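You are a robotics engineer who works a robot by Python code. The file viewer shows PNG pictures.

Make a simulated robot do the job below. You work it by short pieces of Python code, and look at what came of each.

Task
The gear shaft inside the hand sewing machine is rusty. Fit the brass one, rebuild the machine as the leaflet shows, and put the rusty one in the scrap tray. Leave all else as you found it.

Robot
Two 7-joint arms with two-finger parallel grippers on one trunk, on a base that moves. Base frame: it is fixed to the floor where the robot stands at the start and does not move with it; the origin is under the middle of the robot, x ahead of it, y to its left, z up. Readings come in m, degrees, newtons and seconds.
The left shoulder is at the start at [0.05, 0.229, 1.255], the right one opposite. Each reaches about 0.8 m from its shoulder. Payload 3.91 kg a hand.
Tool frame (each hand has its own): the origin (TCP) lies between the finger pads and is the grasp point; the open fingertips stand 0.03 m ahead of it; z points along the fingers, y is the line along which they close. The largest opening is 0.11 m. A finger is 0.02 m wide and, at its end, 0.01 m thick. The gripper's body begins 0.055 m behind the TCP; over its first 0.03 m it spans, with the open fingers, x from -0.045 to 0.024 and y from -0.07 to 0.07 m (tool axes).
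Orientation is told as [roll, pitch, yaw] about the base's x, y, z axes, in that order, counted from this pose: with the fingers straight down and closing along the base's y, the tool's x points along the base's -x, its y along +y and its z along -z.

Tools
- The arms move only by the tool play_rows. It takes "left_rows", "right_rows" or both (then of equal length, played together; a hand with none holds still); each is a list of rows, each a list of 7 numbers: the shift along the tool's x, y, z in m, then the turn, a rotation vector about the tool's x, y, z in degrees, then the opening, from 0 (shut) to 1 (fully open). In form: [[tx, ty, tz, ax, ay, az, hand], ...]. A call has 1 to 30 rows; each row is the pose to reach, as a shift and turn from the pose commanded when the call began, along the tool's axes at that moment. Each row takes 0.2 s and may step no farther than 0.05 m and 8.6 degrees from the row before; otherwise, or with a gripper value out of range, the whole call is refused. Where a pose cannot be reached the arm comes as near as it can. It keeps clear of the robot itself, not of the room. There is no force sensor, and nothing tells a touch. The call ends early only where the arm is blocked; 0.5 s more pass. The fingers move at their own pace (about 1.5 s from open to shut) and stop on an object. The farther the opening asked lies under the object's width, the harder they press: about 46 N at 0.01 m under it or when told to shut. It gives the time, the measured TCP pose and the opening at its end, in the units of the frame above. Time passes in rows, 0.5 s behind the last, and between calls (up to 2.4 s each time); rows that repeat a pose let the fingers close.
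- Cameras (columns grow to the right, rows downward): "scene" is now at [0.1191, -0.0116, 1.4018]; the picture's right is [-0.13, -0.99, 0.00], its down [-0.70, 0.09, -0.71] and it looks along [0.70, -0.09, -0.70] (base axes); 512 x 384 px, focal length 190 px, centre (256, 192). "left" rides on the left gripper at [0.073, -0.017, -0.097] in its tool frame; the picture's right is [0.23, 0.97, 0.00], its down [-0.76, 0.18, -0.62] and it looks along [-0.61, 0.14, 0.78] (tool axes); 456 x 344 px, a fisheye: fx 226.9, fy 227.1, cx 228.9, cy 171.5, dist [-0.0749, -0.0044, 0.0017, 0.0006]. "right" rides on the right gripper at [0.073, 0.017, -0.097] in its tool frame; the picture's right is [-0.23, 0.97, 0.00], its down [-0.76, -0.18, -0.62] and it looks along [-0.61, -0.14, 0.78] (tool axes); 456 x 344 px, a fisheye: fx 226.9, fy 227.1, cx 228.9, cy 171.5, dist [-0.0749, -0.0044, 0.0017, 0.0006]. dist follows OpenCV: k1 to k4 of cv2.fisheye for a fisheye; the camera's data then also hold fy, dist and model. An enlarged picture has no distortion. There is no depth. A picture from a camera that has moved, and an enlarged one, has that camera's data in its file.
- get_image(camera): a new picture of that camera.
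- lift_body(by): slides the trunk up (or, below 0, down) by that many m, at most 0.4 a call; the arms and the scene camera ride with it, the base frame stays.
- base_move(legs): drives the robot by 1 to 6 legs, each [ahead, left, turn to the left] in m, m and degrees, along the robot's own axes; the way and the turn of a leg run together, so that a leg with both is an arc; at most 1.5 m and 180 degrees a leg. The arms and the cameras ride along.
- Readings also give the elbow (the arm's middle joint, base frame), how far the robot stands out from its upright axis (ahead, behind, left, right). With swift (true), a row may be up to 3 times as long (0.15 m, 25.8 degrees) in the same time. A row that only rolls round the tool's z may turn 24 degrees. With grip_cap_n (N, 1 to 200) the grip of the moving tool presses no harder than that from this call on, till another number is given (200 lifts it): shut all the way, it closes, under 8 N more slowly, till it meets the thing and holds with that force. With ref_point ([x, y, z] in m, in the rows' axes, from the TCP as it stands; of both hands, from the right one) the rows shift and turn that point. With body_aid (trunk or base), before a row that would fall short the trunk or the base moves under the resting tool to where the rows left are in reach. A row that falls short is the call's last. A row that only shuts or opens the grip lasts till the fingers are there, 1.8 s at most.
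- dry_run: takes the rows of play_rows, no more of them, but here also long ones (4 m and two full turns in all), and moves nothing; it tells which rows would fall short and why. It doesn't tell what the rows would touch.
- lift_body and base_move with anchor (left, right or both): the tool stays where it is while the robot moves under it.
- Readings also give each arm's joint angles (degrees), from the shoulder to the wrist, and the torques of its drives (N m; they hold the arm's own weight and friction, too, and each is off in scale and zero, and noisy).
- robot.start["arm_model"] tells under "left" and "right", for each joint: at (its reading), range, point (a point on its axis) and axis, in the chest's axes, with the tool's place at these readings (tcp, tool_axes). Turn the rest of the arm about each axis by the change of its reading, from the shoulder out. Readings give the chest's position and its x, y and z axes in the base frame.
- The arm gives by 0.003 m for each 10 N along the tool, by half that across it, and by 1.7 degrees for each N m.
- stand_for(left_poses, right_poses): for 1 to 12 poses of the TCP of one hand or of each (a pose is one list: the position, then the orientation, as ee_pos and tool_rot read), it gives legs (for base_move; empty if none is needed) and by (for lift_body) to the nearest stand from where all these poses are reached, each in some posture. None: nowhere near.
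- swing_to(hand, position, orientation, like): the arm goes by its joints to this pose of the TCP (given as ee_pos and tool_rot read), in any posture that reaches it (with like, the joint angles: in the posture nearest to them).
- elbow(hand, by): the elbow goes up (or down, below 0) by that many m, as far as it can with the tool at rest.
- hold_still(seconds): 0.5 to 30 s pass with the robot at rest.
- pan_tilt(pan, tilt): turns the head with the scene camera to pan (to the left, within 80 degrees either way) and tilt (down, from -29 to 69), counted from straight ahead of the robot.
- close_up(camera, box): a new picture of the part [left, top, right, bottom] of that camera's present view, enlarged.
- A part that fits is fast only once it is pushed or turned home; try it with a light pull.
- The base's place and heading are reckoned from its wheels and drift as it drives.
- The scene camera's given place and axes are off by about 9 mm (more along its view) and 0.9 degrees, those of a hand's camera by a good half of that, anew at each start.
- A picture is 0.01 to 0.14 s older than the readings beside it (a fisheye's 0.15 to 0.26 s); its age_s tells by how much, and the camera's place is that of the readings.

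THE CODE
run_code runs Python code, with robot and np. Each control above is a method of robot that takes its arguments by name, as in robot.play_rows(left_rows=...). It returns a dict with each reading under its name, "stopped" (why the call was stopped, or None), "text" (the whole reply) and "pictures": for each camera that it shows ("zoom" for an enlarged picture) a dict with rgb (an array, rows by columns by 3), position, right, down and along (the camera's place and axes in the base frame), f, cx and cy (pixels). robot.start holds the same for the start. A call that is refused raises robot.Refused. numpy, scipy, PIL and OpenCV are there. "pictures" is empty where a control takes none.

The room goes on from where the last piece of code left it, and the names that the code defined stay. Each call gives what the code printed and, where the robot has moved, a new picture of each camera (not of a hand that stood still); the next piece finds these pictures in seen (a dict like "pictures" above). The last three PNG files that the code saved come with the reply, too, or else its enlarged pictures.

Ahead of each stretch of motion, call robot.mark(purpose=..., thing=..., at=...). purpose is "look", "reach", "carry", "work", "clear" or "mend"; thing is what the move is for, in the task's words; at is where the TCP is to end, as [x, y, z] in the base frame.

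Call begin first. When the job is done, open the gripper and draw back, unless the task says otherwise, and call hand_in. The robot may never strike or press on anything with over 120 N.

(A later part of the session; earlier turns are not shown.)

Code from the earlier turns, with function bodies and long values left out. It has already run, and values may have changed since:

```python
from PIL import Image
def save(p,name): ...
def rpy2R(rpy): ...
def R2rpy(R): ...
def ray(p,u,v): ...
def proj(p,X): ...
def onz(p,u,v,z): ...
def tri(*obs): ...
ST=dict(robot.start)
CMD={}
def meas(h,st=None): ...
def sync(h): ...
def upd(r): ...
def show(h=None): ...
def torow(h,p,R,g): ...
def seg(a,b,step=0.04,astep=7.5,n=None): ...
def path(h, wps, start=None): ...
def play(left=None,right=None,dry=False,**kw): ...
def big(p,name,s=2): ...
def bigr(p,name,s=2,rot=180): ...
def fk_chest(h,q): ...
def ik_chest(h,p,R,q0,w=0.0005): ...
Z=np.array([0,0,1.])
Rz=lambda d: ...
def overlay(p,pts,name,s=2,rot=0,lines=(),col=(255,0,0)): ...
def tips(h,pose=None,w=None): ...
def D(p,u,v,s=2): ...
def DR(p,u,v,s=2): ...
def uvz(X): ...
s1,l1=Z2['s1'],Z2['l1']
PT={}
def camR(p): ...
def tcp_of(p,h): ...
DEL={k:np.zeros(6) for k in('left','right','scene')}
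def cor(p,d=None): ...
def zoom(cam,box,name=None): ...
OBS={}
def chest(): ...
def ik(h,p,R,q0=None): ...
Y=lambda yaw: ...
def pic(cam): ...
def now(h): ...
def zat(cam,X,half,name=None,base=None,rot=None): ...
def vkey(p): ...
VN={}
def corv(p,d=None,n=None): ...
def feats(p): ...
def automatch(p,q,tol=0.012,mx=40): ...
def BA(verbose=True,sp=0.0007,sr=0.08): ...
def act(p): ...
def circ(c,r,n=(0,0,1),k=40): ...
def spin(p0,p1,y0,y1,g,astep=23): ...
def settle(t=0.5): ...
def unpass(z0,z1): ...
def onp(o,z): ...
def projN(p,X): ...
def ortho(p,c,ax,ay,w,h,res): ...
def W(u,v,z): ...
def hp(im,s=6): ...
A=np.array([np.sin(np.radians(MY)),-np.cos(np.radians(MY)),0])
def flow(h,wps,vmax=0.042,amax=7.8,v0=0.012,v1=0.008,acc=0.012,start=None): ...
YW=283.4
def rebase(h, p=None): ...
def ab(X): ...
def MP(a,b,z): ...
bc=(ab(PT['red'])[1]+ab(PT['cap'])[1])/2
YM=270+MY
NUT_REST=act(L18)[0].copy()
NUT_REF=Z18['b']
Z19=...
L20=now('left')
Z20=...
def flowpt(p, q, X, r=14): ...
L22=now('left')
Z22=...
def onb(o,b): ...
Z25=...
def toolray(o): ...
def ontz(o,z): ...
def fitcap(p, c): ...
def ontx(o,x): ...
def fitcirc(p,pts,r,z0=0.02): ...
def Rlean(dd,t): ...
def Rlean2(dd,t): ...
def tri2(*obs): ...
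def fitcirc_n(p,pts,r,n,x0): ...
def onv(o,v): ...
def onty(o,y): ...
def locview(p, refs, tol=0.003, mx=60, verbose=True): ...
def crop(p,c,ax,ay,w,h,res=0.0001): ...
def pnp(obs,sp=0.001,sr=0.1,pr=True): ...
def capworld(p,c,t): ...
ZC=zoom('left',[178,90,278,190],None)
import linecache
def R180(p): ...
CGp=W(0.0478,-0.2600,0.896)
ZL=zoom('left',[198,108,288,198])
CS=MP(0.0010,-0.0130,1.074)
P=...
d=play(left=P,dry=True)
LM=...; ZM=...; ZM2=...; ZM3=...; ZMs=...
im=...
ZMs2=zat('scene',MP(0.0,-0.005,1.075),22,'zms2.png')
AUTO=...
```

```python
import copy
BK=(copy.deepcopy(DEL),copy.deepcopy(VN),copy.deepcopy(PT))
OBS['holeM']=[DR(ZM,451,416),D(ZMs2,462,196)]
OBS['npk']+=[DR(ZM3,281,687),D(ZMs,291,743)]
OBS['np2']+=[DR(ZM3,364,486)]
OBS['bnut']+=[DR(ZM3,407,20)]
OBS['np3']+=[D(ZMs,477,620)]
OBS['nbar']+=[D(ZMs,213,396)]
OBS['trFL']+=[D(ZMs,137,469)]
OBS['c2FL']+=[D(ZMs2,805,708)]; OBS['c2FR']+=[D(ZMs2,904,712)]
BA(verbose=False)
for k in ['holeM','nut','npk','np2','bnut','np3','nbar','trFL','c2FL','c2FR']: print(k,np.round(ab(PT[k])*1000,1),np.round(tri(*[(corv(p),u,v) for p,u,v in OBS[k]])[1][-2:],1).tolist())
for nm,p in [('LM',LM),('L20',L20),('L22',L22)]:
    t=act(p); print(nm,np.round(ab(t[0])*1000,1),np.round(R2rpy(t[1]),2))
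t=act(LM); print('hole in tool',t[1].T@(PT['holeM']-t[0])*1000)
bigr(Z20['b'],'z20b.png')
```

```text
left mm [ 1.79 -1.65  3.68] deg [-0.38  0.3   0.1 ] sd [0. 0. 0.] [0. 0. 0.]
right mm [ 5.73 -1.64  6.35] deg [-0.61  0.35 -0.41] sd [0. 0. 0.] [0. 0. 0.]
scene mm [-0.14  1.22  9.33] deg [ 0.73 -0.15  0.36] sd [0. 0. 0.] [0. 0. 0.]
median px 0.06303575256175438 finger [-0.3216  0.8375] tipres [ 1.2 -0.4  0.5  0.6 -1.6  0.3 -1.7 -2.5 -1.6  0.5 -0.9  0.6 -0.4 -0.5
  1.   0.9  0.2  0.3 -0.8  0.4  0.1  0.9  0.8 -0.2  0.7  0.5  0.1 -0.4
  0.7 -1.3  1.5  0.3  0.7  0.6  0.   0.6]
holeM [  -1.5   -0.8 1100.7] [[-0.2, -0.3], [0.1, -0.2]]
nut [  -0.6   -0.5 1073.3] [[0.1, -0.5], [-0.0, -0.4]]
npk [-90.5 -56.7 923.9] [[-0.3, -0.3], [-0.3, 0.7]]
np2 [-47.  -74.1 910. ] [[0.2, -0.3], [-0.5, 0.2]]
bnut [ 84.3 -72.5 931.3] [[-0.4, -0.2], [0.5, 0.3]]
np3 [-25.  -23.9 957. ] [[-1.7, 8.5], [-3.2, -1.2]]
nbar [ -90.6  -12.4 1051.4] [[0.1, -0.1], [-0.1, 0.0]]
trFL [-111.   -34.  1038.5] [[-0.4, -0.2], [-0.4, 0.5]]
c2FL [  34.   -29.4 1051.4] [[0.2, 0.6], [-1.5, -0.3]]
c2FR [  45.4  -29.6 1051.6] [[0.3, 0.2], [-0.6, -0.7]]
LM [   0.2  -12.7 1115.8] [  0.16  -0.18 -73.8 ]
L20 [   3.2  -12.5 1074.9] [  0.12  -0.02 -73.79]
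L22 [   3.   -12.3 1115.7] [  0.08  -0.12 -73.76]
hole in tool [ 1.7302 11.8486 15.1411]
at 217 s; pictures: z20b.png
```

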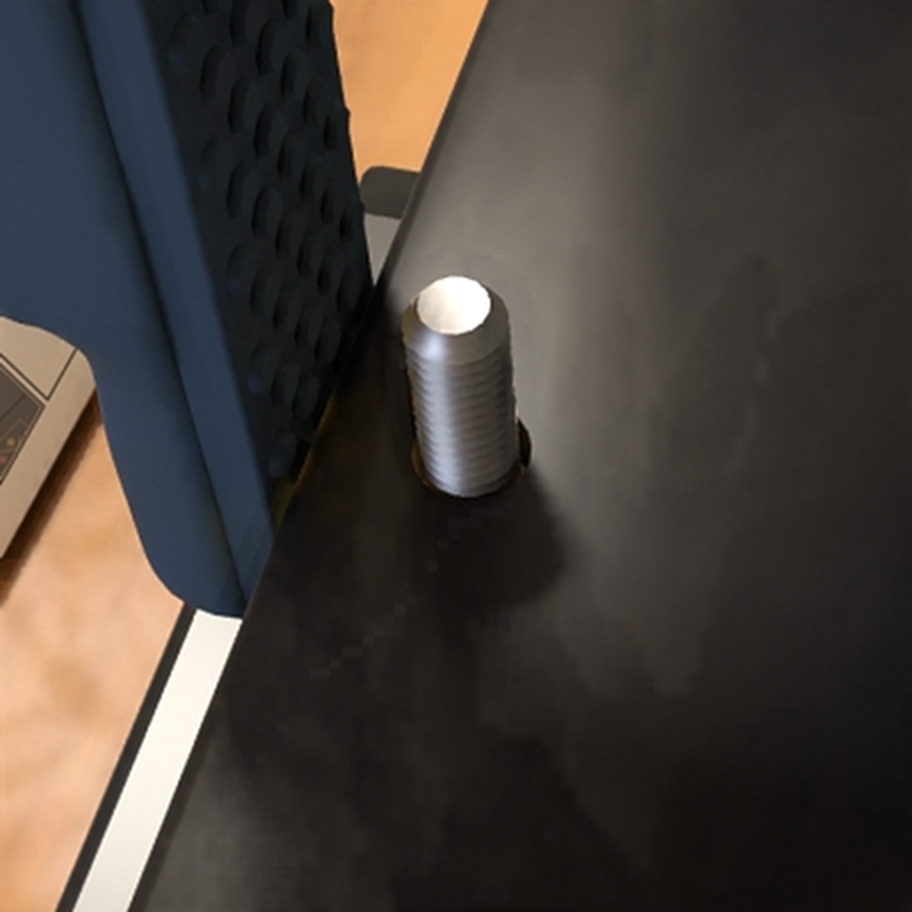

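```python
CS=MP(0.0022,-0.0128,1.074)
robot.mark(purpose='carry',thing='top cover',at=[float(x) for x in CS])
r=play(left=[(CS+[0,0,z],Y(YM+0.1),0.0) for z in (0.037,0.029,0.023,0.0205)]); settle()
LN=now('left'); ZN=zoom('left',[218,128,272,182]); bigr(ZN,'zn.png'); ZNs=zat('scene',MP(0.01,bc,1.06),60,'zns.png'); ZNs2=zat('scene',MP(0.0,-0.005,1.065),22,'zns2.png')
ZN2=zoom('left',[290,100,420,230]); ZN3=zoom('left',[120,0,250,130])
print('reading', np.round(ab(tcp_of(LN,'left')[0])*1000,1))
```

```text
left camTCP [0.5862 0.0864 1.0935] [  0.11  -0.24 -73.82] -cmd mm [-1.1   1.39 -0.96] deg [-0.2  -0.17 -0.22] read-cam [0.4 0.5 0.7] w 0.0436 q [100.0, 49.8, -99.8, 100.8, -84.0, 86.6, 144.9] tq [14.69, -0.09, 6.73, -1.02, -0.01, 0.08, 0.0]
reading [   0.6  -13.5 1093.5]
at 219 s; pictures: scene, left, zn.png, zns.png, zns2.png
```

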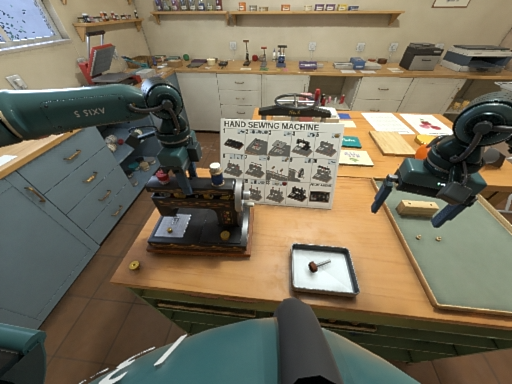

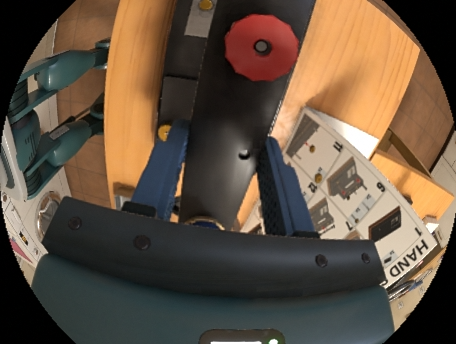

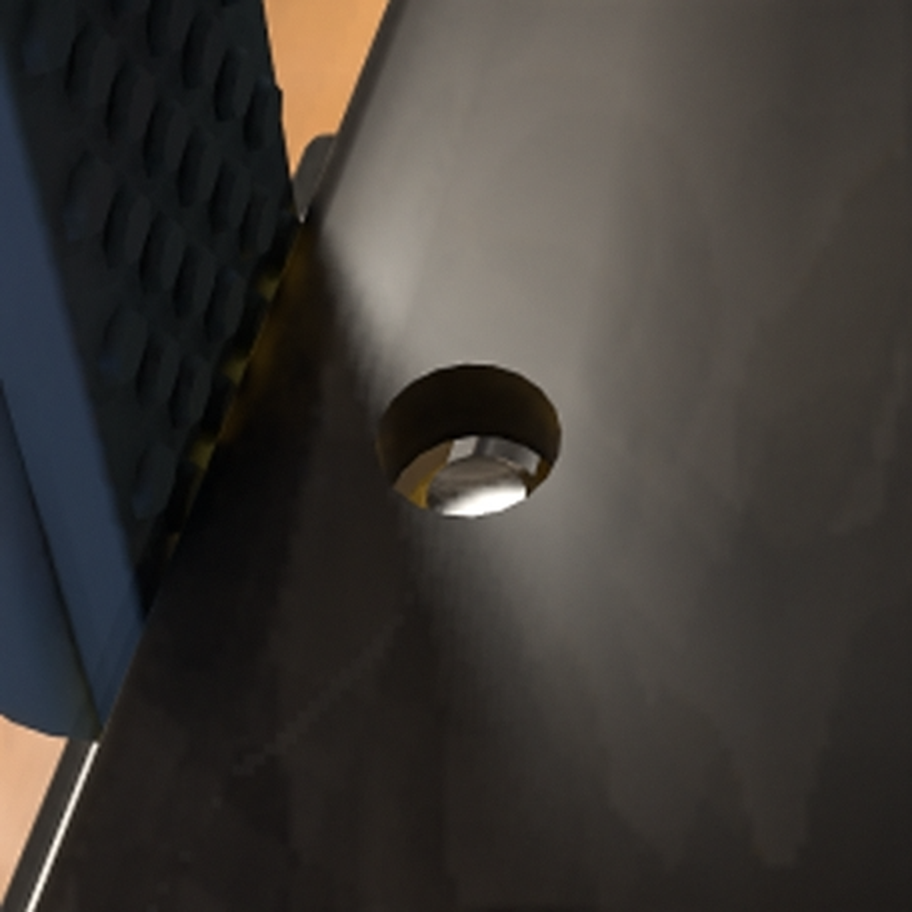

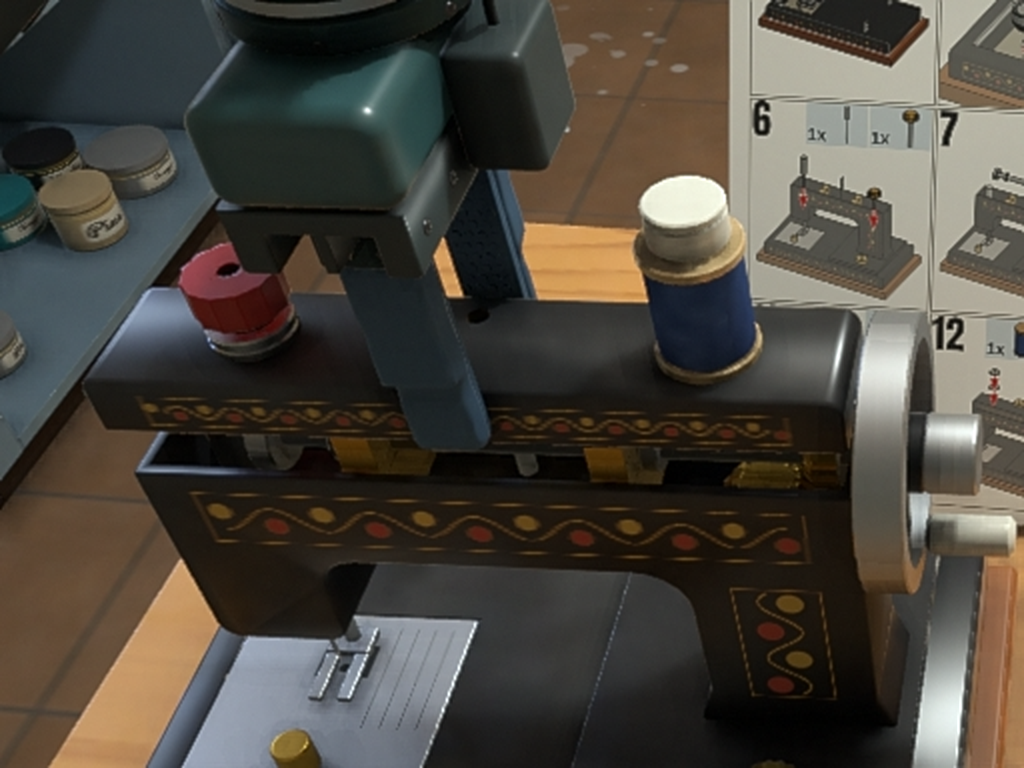

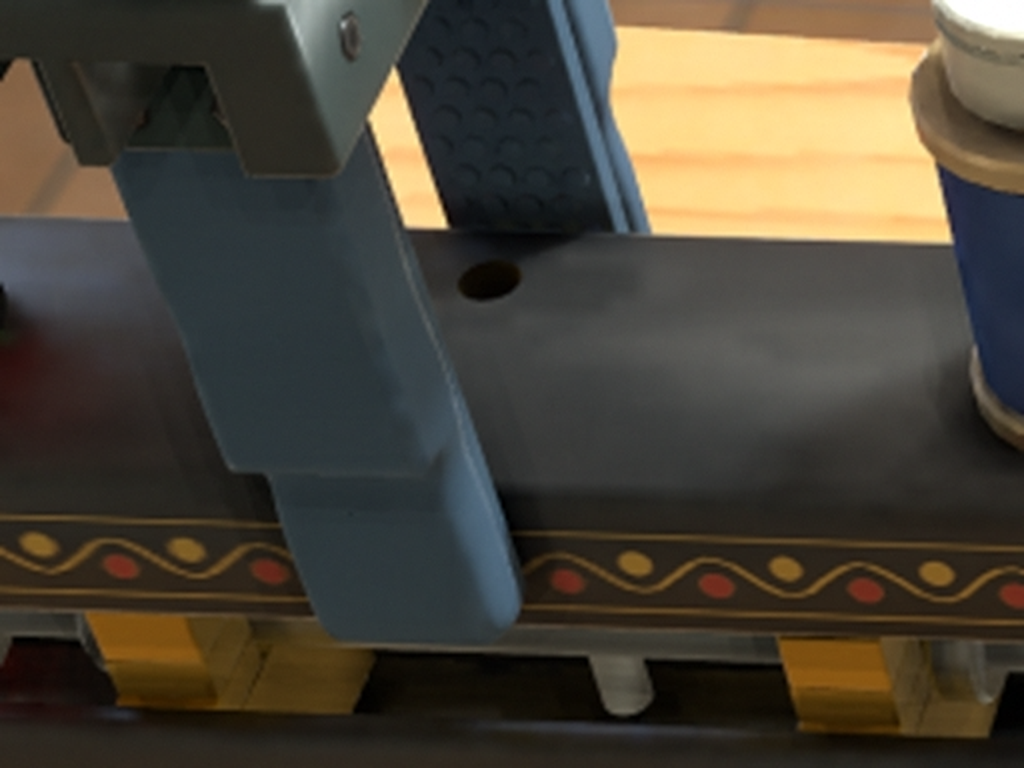

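```python
CS=MP(0.0022,-0.0126,1.074)
robot.mark(purpose='carry',thing='top cover',at=[float(x) for x in CS])
r=play(left=[(CS+[0,0,z],Y(YM+0.15),0.0) for z in (0.018,0.014,0.010,0.006,0.002,-0.001,-0.003)]); settle()
LO=now('left'); ZO=zoom('left',[198,108,288,198]); bigr(ZO,'zo.png'); ZOs=zat('scene',MP(0.01,bc,1.05),60,'zos.png'); big(Z20['s'],'z20s.png')
print('reading', np.round(ab(tcp_of(LO,'left')[0])*1000,1))
```

```text
left camTCP [0.5884 0.087  1.0754] [  0.12  -0.2  -73.76] -cmd mm [0.97 1.94 4.39] deg [-0.16 -0.17 -0.21] read-cam [-0.8  0.6  0.5] w 0.0436 q [97.9, 49.6, -100.5, 100.4, -85.7, 84.6, 144.7] tq [10.98, -0.8, 4.29, -0.74, -0.01, -0.25, 0.05]
reading [   0.6  -11.1 1075.4]
at 221 s; pictures: scene, left, zo.png, zos.png, z20s.png
```

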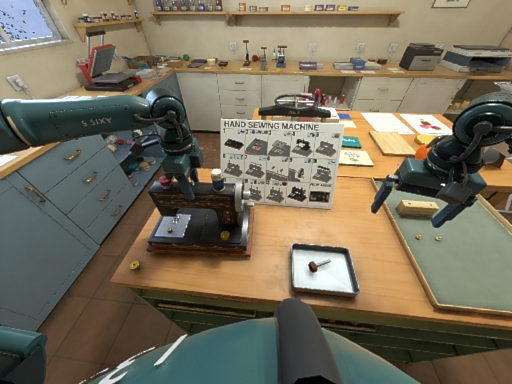

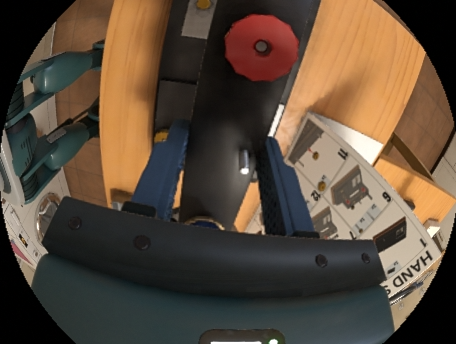

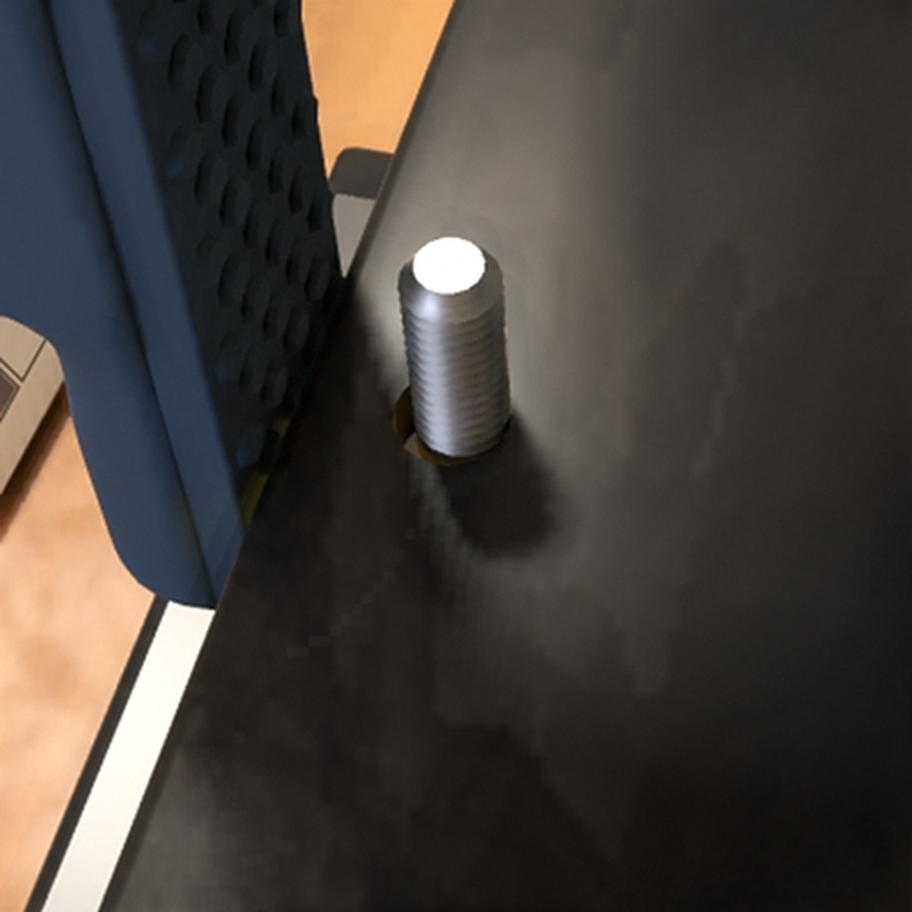

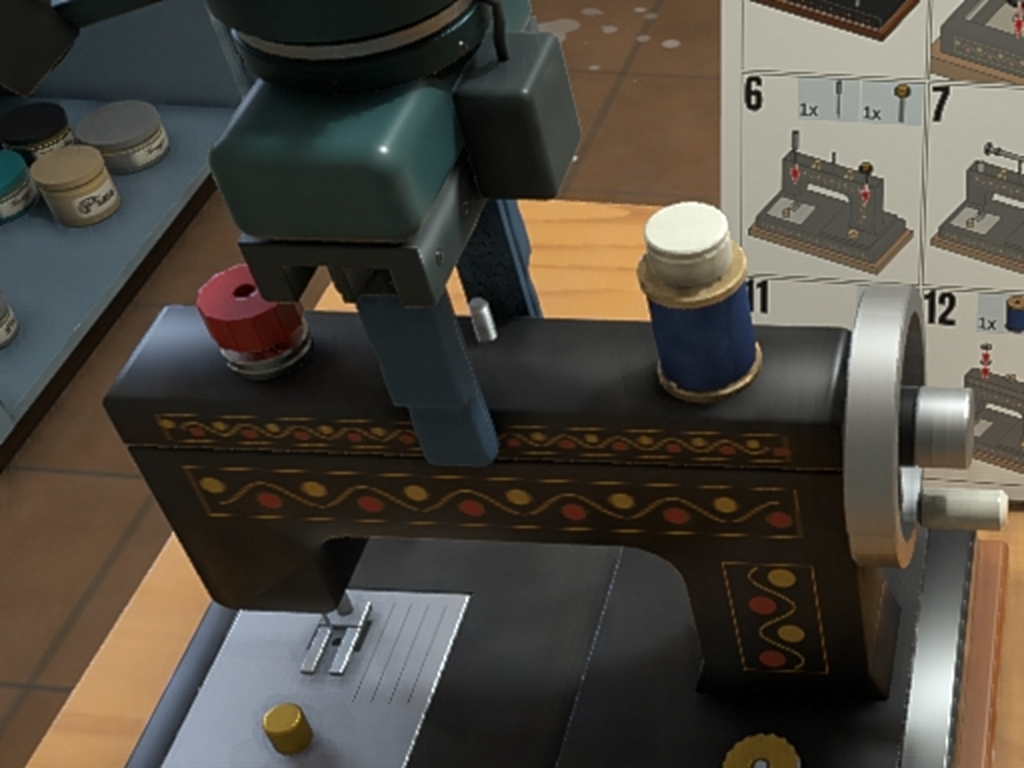

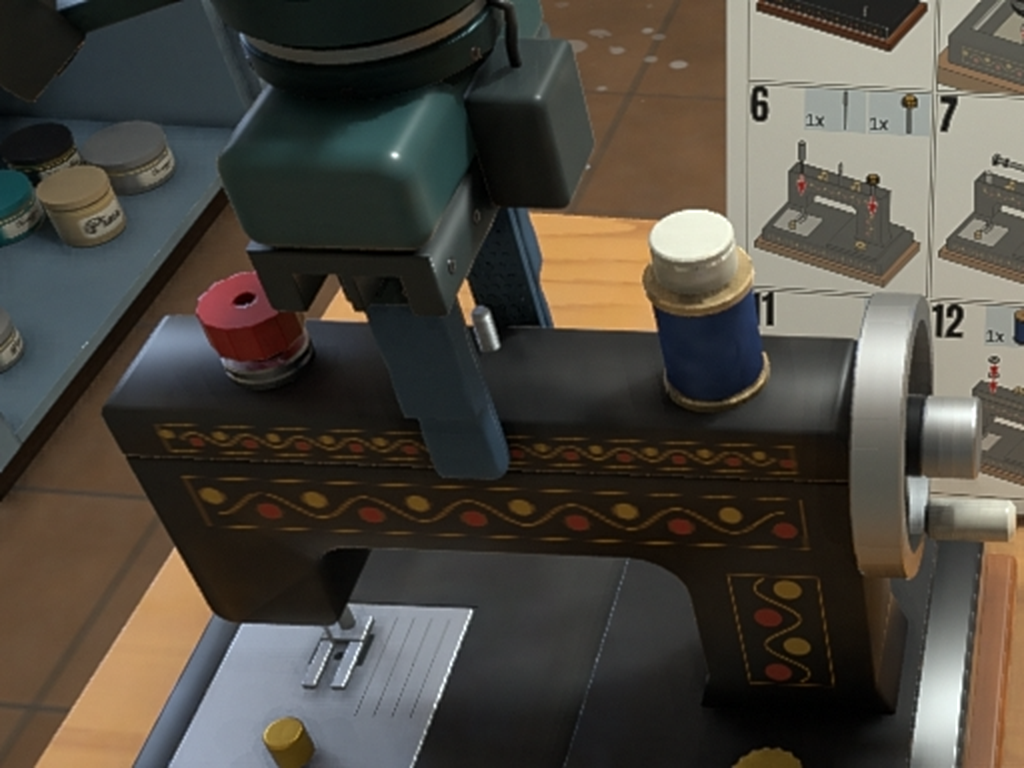

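```python
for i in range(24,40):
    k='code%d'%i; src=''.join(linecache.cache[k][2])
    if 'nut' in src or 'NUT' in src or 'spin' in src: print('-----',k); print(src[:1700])
Image.fromarray(np.vstack([ortho(corv(p),MP(0.005,-0.0345,1.035),A,-Z,0.26,0.06,0.00025) for p in (Z20['s'],ZOs)])).save('c.png')
zn=zat('scene',W(0.052,-0.05,0.87),16,'s_nut.png')
```

```text
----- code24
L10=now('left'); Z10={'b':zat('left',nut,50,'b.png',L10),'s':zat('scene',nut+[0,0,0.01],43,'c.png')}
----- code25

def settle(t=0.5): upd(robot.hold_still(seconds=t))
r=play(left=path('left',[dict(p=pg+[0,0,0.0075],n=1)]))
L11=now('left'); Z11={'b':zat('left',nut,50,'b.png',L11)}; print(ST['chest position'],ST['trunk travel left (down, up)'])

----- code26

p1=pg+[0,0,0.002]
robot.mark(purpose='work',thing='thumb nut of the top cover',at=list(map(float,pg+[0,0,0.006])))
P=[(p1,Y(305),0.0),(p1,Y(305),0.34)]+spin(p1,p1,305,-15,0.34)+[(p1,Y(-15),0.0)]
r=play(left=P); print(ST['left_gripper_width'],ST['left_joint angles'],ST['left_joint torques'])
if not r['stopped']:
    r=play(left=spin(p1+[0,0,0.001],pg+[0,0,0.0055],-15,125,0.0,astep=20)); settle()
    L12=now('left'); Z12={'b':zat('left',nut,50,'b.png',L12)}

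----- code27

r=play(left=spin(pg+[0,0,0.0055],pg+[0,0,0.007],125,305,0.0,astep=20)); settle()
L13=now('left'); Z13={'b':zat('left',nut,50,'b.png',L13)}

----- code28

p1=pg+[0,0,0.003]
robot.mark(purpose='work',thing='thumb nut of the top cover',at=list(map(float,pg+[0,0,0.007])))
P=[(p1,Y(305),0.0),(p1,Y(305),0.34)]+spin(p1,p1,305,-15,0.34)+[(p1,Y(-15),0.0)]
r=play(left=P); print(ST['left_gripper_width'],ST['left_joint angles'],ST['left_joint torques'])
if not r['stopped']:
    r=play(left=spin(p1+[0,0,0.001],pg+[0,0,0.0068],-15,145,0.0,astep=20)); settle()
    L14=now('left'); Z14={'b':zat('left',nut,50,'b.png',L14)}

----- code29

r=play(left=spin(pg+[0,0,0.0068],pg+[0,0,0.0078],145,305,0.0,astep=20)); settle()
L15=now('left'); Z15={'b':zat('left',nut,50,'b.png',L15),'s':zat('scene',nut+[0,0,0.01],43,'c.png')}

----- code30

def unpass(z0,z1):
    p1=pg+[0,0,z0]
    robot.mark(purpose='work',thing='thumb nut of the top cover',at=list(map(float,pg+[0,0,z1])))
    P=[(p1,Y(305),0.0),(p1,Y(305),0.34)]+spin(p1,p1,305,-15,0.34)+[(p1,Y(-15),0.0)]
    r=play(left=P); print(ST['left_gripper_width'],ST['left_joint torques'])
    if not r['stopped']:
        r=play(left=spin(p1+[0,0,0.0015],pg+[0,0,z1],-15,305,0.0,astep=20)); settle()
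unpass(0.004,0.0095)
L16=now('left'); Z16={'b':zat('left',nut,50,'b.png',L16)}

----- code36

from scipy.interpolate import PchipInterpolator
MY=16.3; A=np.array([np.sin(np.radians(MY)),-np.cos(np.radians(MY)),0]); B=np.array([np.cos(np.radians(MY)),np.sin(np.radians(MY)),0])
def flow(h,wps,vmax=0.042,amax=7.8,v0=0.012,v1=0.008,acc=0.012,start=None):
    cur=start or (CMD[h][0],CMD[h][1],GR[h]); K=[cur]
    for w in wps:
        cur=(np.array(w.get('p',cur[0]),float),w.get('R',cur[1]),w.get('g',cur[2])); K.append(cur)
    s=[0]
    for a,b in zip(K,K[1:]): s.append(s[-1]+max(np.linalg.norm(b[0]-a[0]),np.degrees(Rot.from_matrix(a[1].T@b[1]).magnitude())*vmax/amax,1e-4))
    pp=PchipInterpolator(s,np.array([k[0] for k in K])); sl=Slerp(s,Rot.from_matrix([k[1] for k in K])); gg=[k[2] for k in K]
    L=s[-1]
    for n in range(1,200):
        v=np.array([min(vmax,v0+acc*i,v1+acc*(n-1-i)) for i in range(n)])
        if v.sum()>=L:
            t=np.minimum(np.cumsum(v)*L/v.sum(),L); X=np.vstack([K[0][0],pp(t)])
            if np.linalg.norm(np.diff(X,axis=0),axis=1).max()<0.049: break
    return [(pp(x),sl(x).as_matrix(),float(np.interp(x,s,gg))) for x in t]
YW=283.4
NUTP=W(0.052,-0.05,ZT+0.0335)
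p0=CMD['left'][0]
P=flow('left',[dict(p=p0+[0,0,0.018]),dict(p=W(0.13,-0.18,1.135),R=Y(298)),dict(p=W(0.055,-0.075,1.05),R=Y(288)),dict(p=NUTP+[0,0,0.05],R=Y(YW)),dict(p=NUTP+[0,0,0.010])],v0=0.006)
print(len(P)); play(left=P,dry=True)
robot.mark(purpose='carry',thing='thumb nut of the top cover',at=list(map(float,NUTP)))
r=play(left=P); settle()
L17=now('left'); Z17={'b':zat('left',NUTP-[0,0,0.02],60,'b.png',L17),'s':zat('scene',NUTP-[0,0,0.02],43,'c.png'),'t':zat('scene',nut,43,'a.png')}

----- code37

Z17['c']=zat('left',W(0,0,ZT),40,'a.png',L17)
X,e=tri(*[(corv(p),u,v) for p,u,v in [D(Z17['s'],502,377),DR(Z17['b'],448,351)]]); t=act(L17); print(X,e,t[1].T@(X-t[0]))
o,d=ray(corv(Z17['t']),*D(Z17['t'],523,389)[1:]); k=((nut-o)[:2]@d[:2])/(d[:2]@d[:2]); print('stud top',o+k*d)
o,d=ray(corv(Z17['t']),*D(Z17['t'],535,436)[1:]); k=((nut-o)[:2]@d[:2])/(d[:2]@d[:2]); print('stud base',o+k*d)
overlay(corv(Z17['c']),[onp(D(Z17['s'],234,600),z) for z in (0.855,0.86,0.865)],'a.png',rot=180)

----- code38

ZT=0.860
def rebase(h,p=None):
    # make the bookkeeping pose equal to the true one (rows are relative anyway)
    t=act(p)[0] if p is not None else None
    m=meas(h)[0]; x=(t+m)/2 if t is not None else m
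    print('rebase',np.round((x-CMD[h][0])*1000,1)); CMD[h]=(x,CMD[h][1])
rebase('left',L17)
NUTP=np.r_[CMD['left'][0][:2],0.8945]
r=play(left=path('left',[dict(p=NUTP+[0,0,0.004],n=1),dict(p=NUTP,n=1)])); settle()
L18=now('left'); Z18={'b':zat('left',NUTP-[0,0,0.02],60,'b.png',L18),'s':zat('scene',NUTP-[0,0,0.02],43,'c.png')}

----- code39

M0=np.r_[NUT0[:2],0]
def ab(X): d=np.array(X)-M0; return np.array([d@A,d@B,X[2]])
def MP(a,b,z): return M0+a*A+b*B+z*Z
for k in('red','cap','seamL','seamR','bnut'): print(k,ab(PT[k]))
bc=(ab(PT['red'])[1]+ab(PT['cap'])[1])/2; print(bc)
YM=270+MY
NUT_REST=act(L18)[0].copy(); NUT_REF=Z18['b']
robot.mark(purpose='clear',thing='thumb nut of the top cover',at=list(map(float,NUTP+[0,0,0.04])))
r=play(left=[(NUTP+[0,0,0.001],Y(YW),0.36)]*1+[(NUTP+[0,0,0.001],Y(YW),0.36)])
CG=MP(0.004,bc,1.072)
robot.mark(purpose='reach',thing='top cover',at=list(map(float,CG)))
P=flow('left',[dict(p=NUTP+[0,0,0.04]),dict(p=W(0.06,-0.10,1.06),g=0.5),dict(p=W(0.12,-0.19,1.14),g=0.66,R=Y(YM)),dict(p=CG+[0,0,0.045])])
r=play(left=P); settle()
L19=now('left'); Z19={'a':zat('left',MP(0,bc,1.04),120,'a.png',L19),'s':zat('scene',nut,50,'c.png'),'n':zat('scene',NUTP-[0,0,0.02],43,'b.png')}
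at 221 s; pictures: c.png, s_nut.png
```

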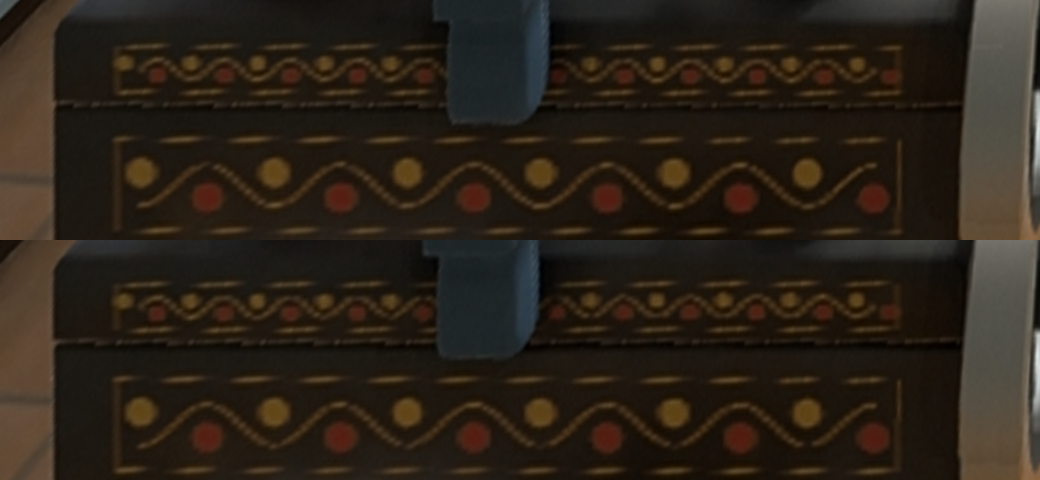

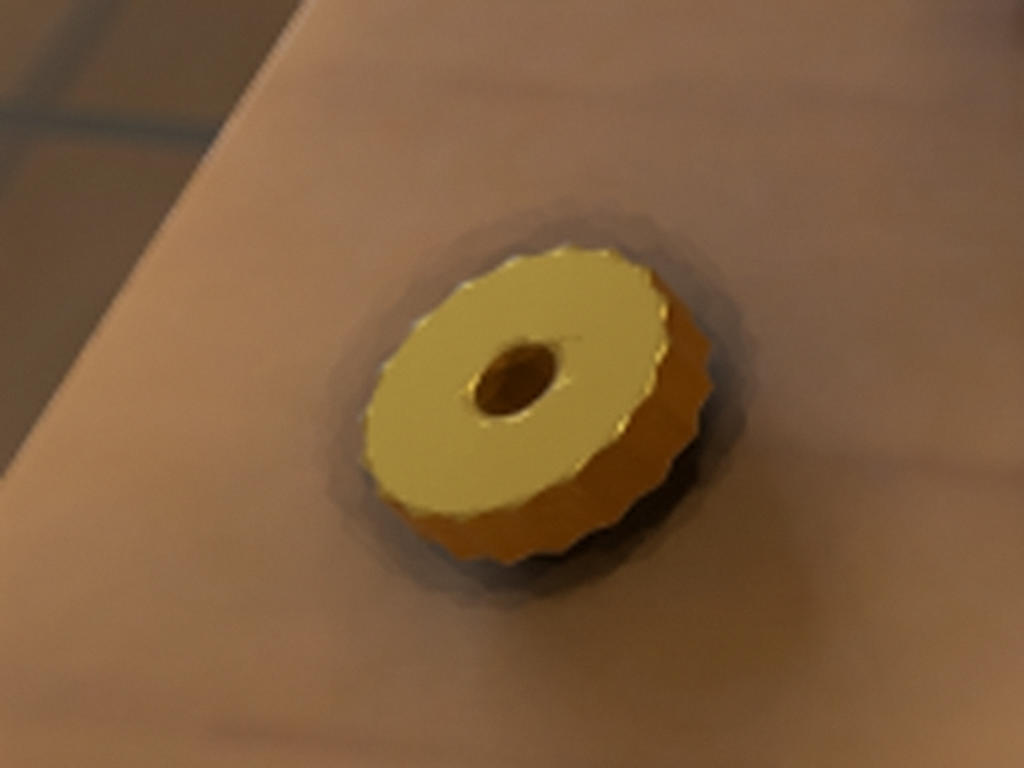

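```python
Xn,e=tri(*[(corv(p),u,v) for p,u,v in [D(zn,515,378),DR(ZC,391,901)]]); print(uvz(Xn),e, uvz(onp(D(zn,515,378),0.873)), uvz(NUT_REST))
p0=CMD['left'][0].copy(); p1=MP(0.0022,-0.0136,1.0755)
NG=np.r_[Xn[:2],0.8945]-np.array([0,0.0008,0]); YN=300
P=flow('left',[dict(p=p1+[0,0,0.036]),dict(p=MP(-0.005,-0.075,1.125),g=0.48),dict(p=W(0.058,-0.075,1.05),R=Y(295),g=0.36),dict(p=NG+[0,0,0.07],R=Y(YN)),dict(p=NG)],v0=0.009,v1=0.004,acc=0.011,start=(p1,Y(YM),0.54))
d=play(left=P,dry=True)
if 'every row is in reach' in d['text']:
    robot.mark(purpose='clear',thing='top cover',at=[float(x) for x in p1+[0,0,0.036]])
    r=play(left=[(p1,Y(YM+0.1),0.0),(p1,Y(YM+0.1),0.54)])
    ZP=zoom('left',[198,108,288,198],None); bigr(ZP,'zp.png')
    robot.mark(purpose='reach',thing='thumb nut of the top cover',at=[float(x) for x in NG])
    r=play(left=P); settle()
    LQ=now('left'); ZQ=zoom('left',[178,90,278,190]); bigr(ZQ,'zq.png'); ZQs=zat('scene',MP(0.02,bc,1.04),58,'zqs.png')
    print(uvz(act(LQ)[0]))
```

```text
[ 0.0517 -0.0495  0.8741] [array([-2.4,  3.2]), array([4.6, 2.6])] [ 0.0528 -0.0487  0.873 ] [ 0.0523 -0.0492  0.896 ]
every row is in reach
left camTCP [0.407  0.2162 0.8948] [  0.1   -0.05 -59.98] -cmd mm [0.23 1.16 0.3 ] deg [ 0.   -0.11  0.02] read-cam [-0.1 -0.9  0.7] w 0.0394 q [78.7, 82.3, -114.9, 113.7, -108.0, 57.9, 145.4] tq [7.21, 2.98, 4.15, 1.12, -0.02, 0.1, 0.02]
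[ 0.052  -0.0492  0.8948]
at 225 s; pictures: scene, left, zp.png, zq.png, zqs.png
```

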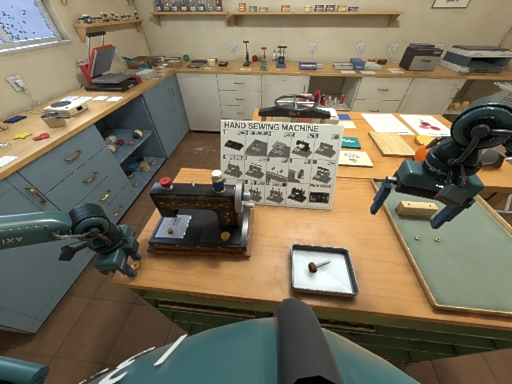

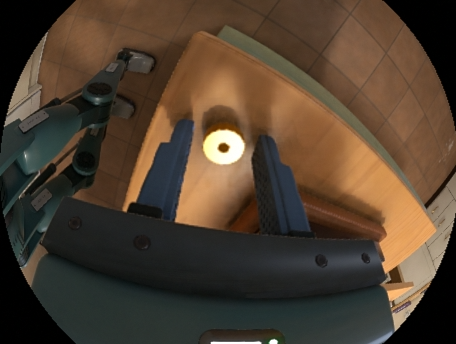

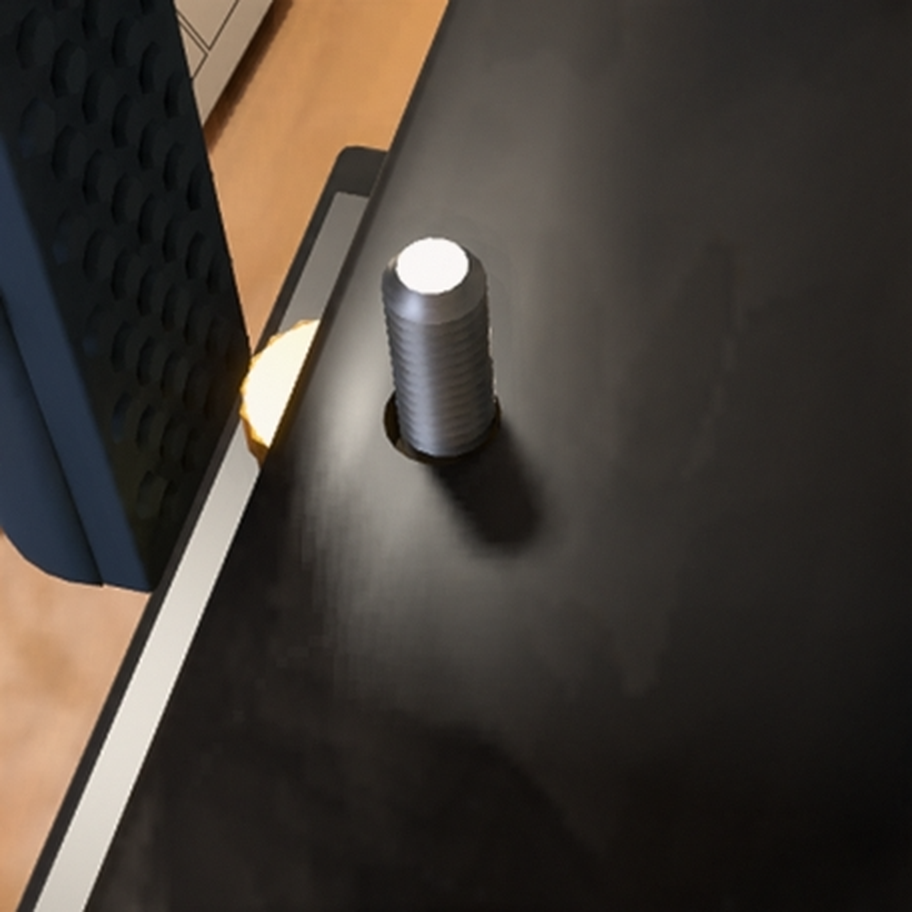

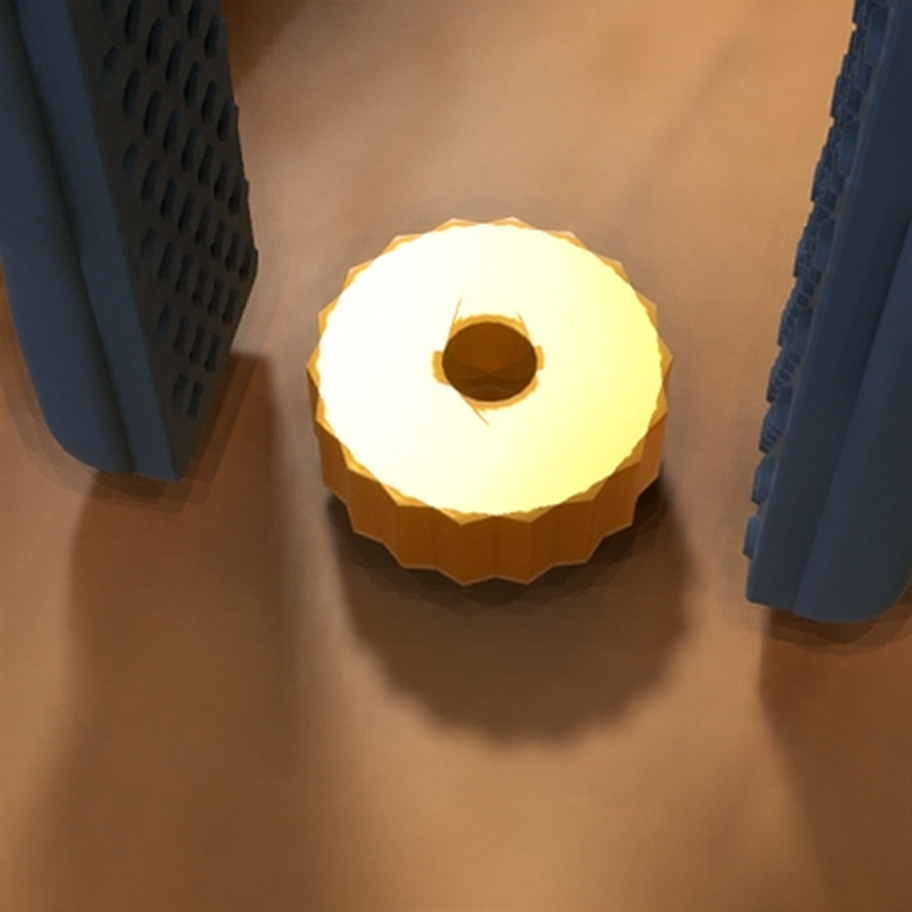

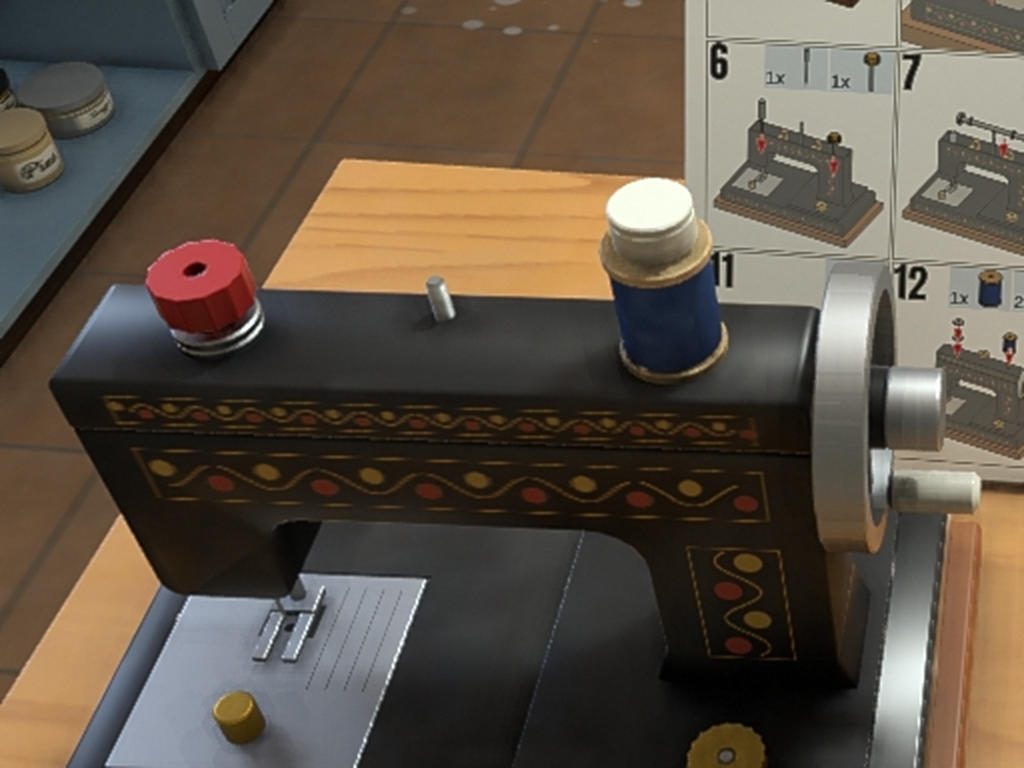

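```python
for z in (0.020,0.021,0.022):
    print(z,np.round(ontz(DR(ZQ,490,361),z)*1000,2), np.linalg.norm(ontz(DR(ZQ,306,368),z)-ontz(DR(ZQ,674,358),z))*1000, np.linalg.norm(ontz(DR(ZQ,442,362),z)-ontz(DR(ZQ,538,360),z))*1000)
print('old grip',np.round(ontz(DR(NUT_REF,448,351),0.0235)*1000,2))
c=ontz(DR(ZQ,490,361),0.021)
if abs(c[0])<0.0012:
    robot.mark(purpose='reach',thing='thumb nut of the top cover',at=[float(x) for x in NG])
    r=play(left=[(NG,Y(YN),0.0)],grip_cap_n=35); print(ST['left_gripper_width'])
    ZS=zoom('left',[178,90,278,190]); bigr(ZS,'zs.png')
```

```text
0.02 [ 0.83 -0.42 20.  ] 25.673870152738363 6.700733958453587
0.021 [ 0.19 -0.29 21.  ] 25.901496153164786 6.760143048778119
0.022 [-0.45 -0.16 22.  ] 26.129122153591222 6.819552139102654
old grip [-11.82   1.12  23.5 ]
0.025
at 226 s; pictures: scene, left, zs.png
```

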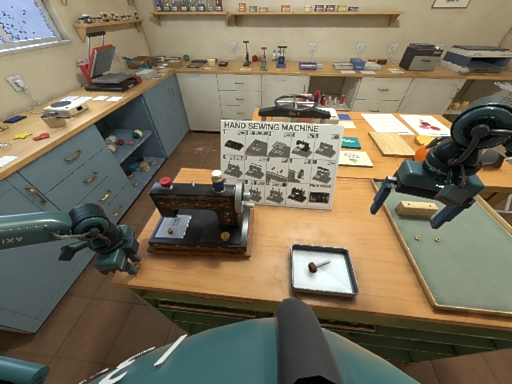

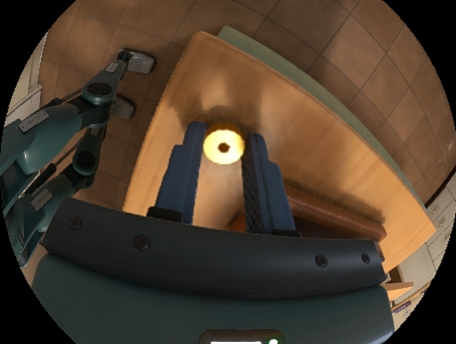

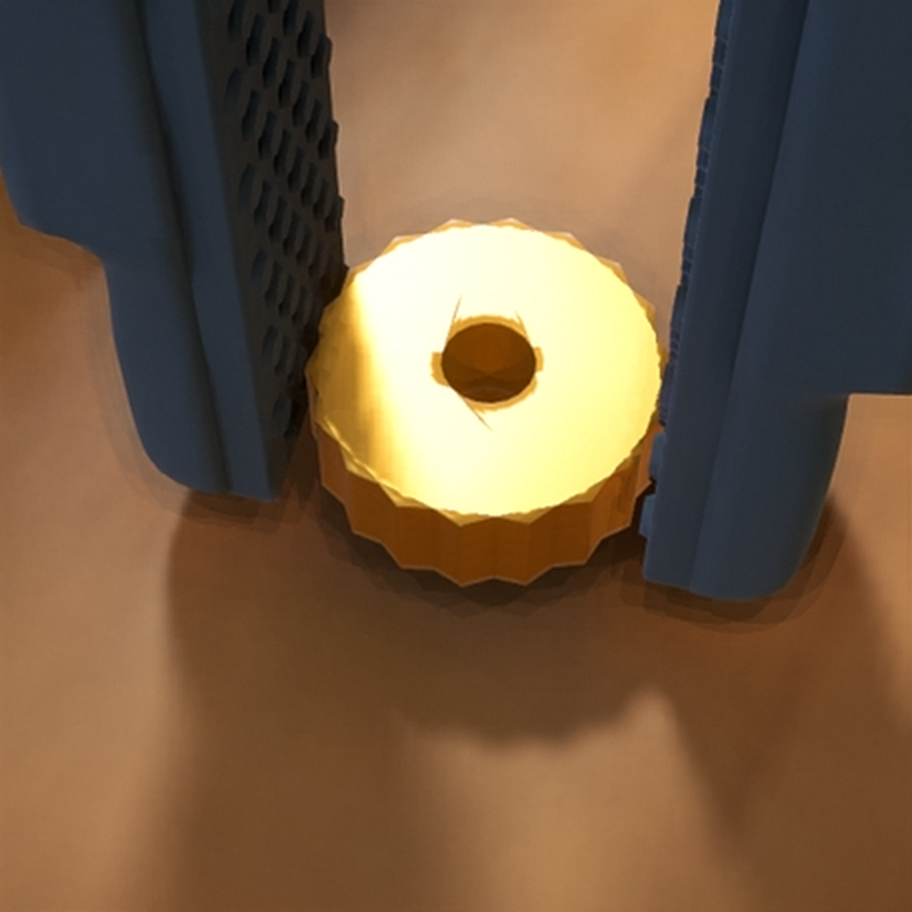

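```python
NS=MP(0.0003,-0.0007,1.0945)
P=flow('left',[dict(p=NG+[0,0,0.07]),dict(p=W(0.058,-0.075,1.05),R=Y(302)),dict(p=MP(-0.01,-0.075,1.128),R=Y(305)),dict(p=NS+[0,0,0.032]),dict(p=NS+[0,0,0.0185])],vmax=0.036,v0=0.006,v1=0.004,acc=0.009)
d=play(left=P,dry=True); print(len(P))
if 'every row is in reach' in d['text']:
    robot.mark(purpose='carry',thing='thumb nut of the top cover',at=[float(x) for x in NS+[0,0,0.006]])
    r=play(left=P); settle()
    LT=now('left'); ZT1=zoom('left',[178,90,278,190]); bigr(ZT1,'zt.png'); ZTs=zat('scene',MP(0.0,0,1.078),22,'zts.png')
    print('reading', np.round(ab(tcp_of(LT,'left')[0])*1000,1))
```

```text
every row is in reach
16
left camTCP [0.5993 0.0933 1.1128] [  0.04  -0.22 -55.26] -cmd mm [ 1.01  3.09 -0.21] deg [-0.16 -0.16 -0.26] read-cam [-0.1  1.4  0.9] w 0.0249 q [100.3, 48.8, -97.8, 97.3, -83.4, 88.9, 161.2] tq [13.46, 0.15, 5.8, -0.79, -0.03, 0.06, 0.02]
reading [  -2.4    1.1 1112.8]
at 230 s; pictures: scene, left, zt.png, zts.png
```

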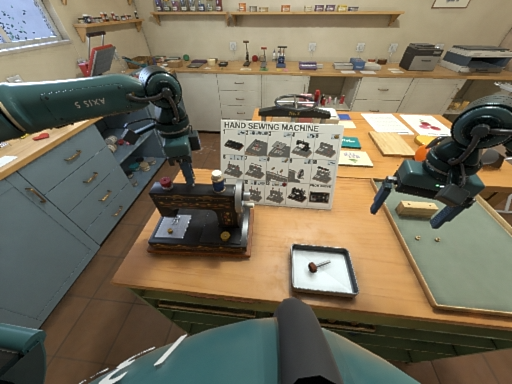

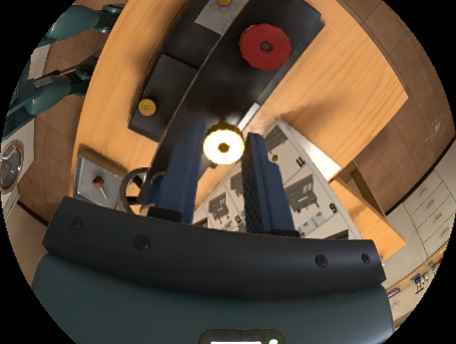

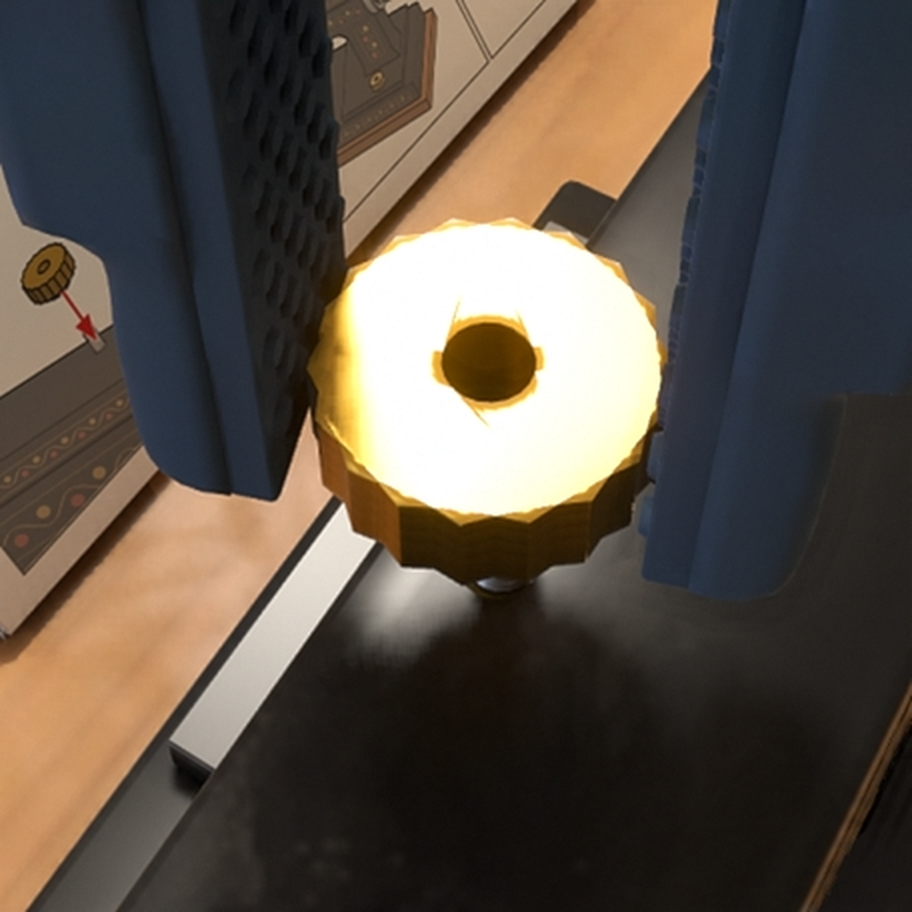

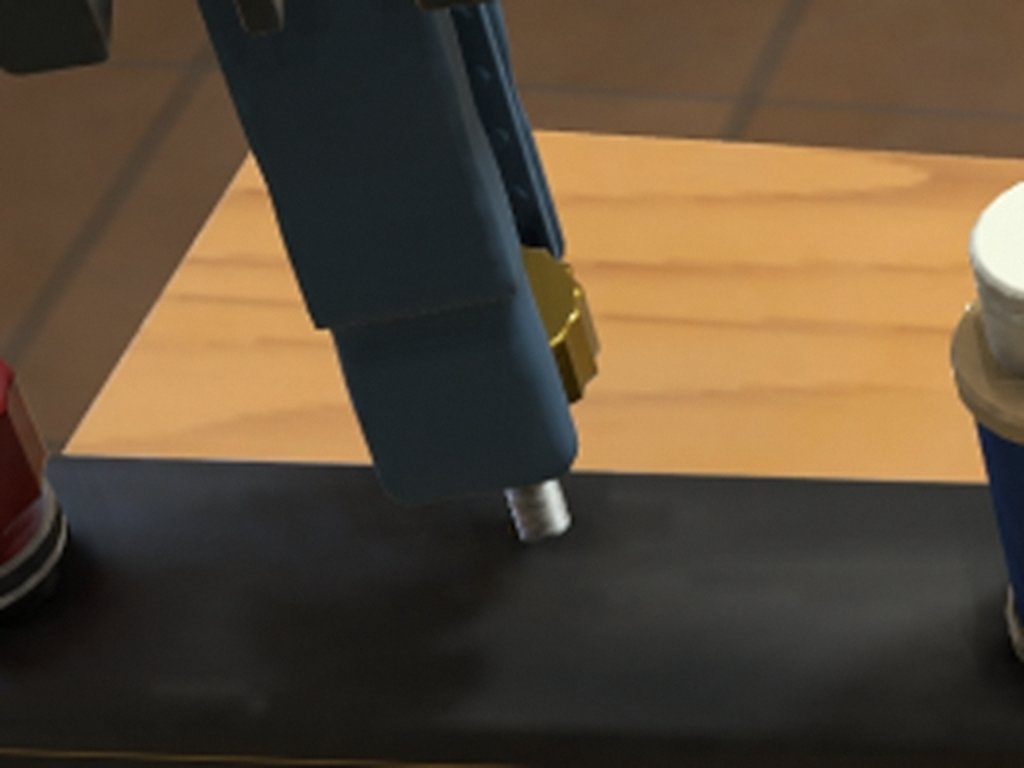

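```python
ZT2=zoom('left',[195,0,305,110]); bigr(ZT2,'zt2.png')
ZT3=zoom('left',[110,45,210,145]); bigr(ZT3,'zt3.png')
ZT4=zoom('left',[260,115,370,225]); 
ZT5=zoom('left',[198,100,248,150]); bigr(ZT5,'zt5.png')
```

```text
at 230 s; pictures: zt2.png, zt3.png, zt5.png
```

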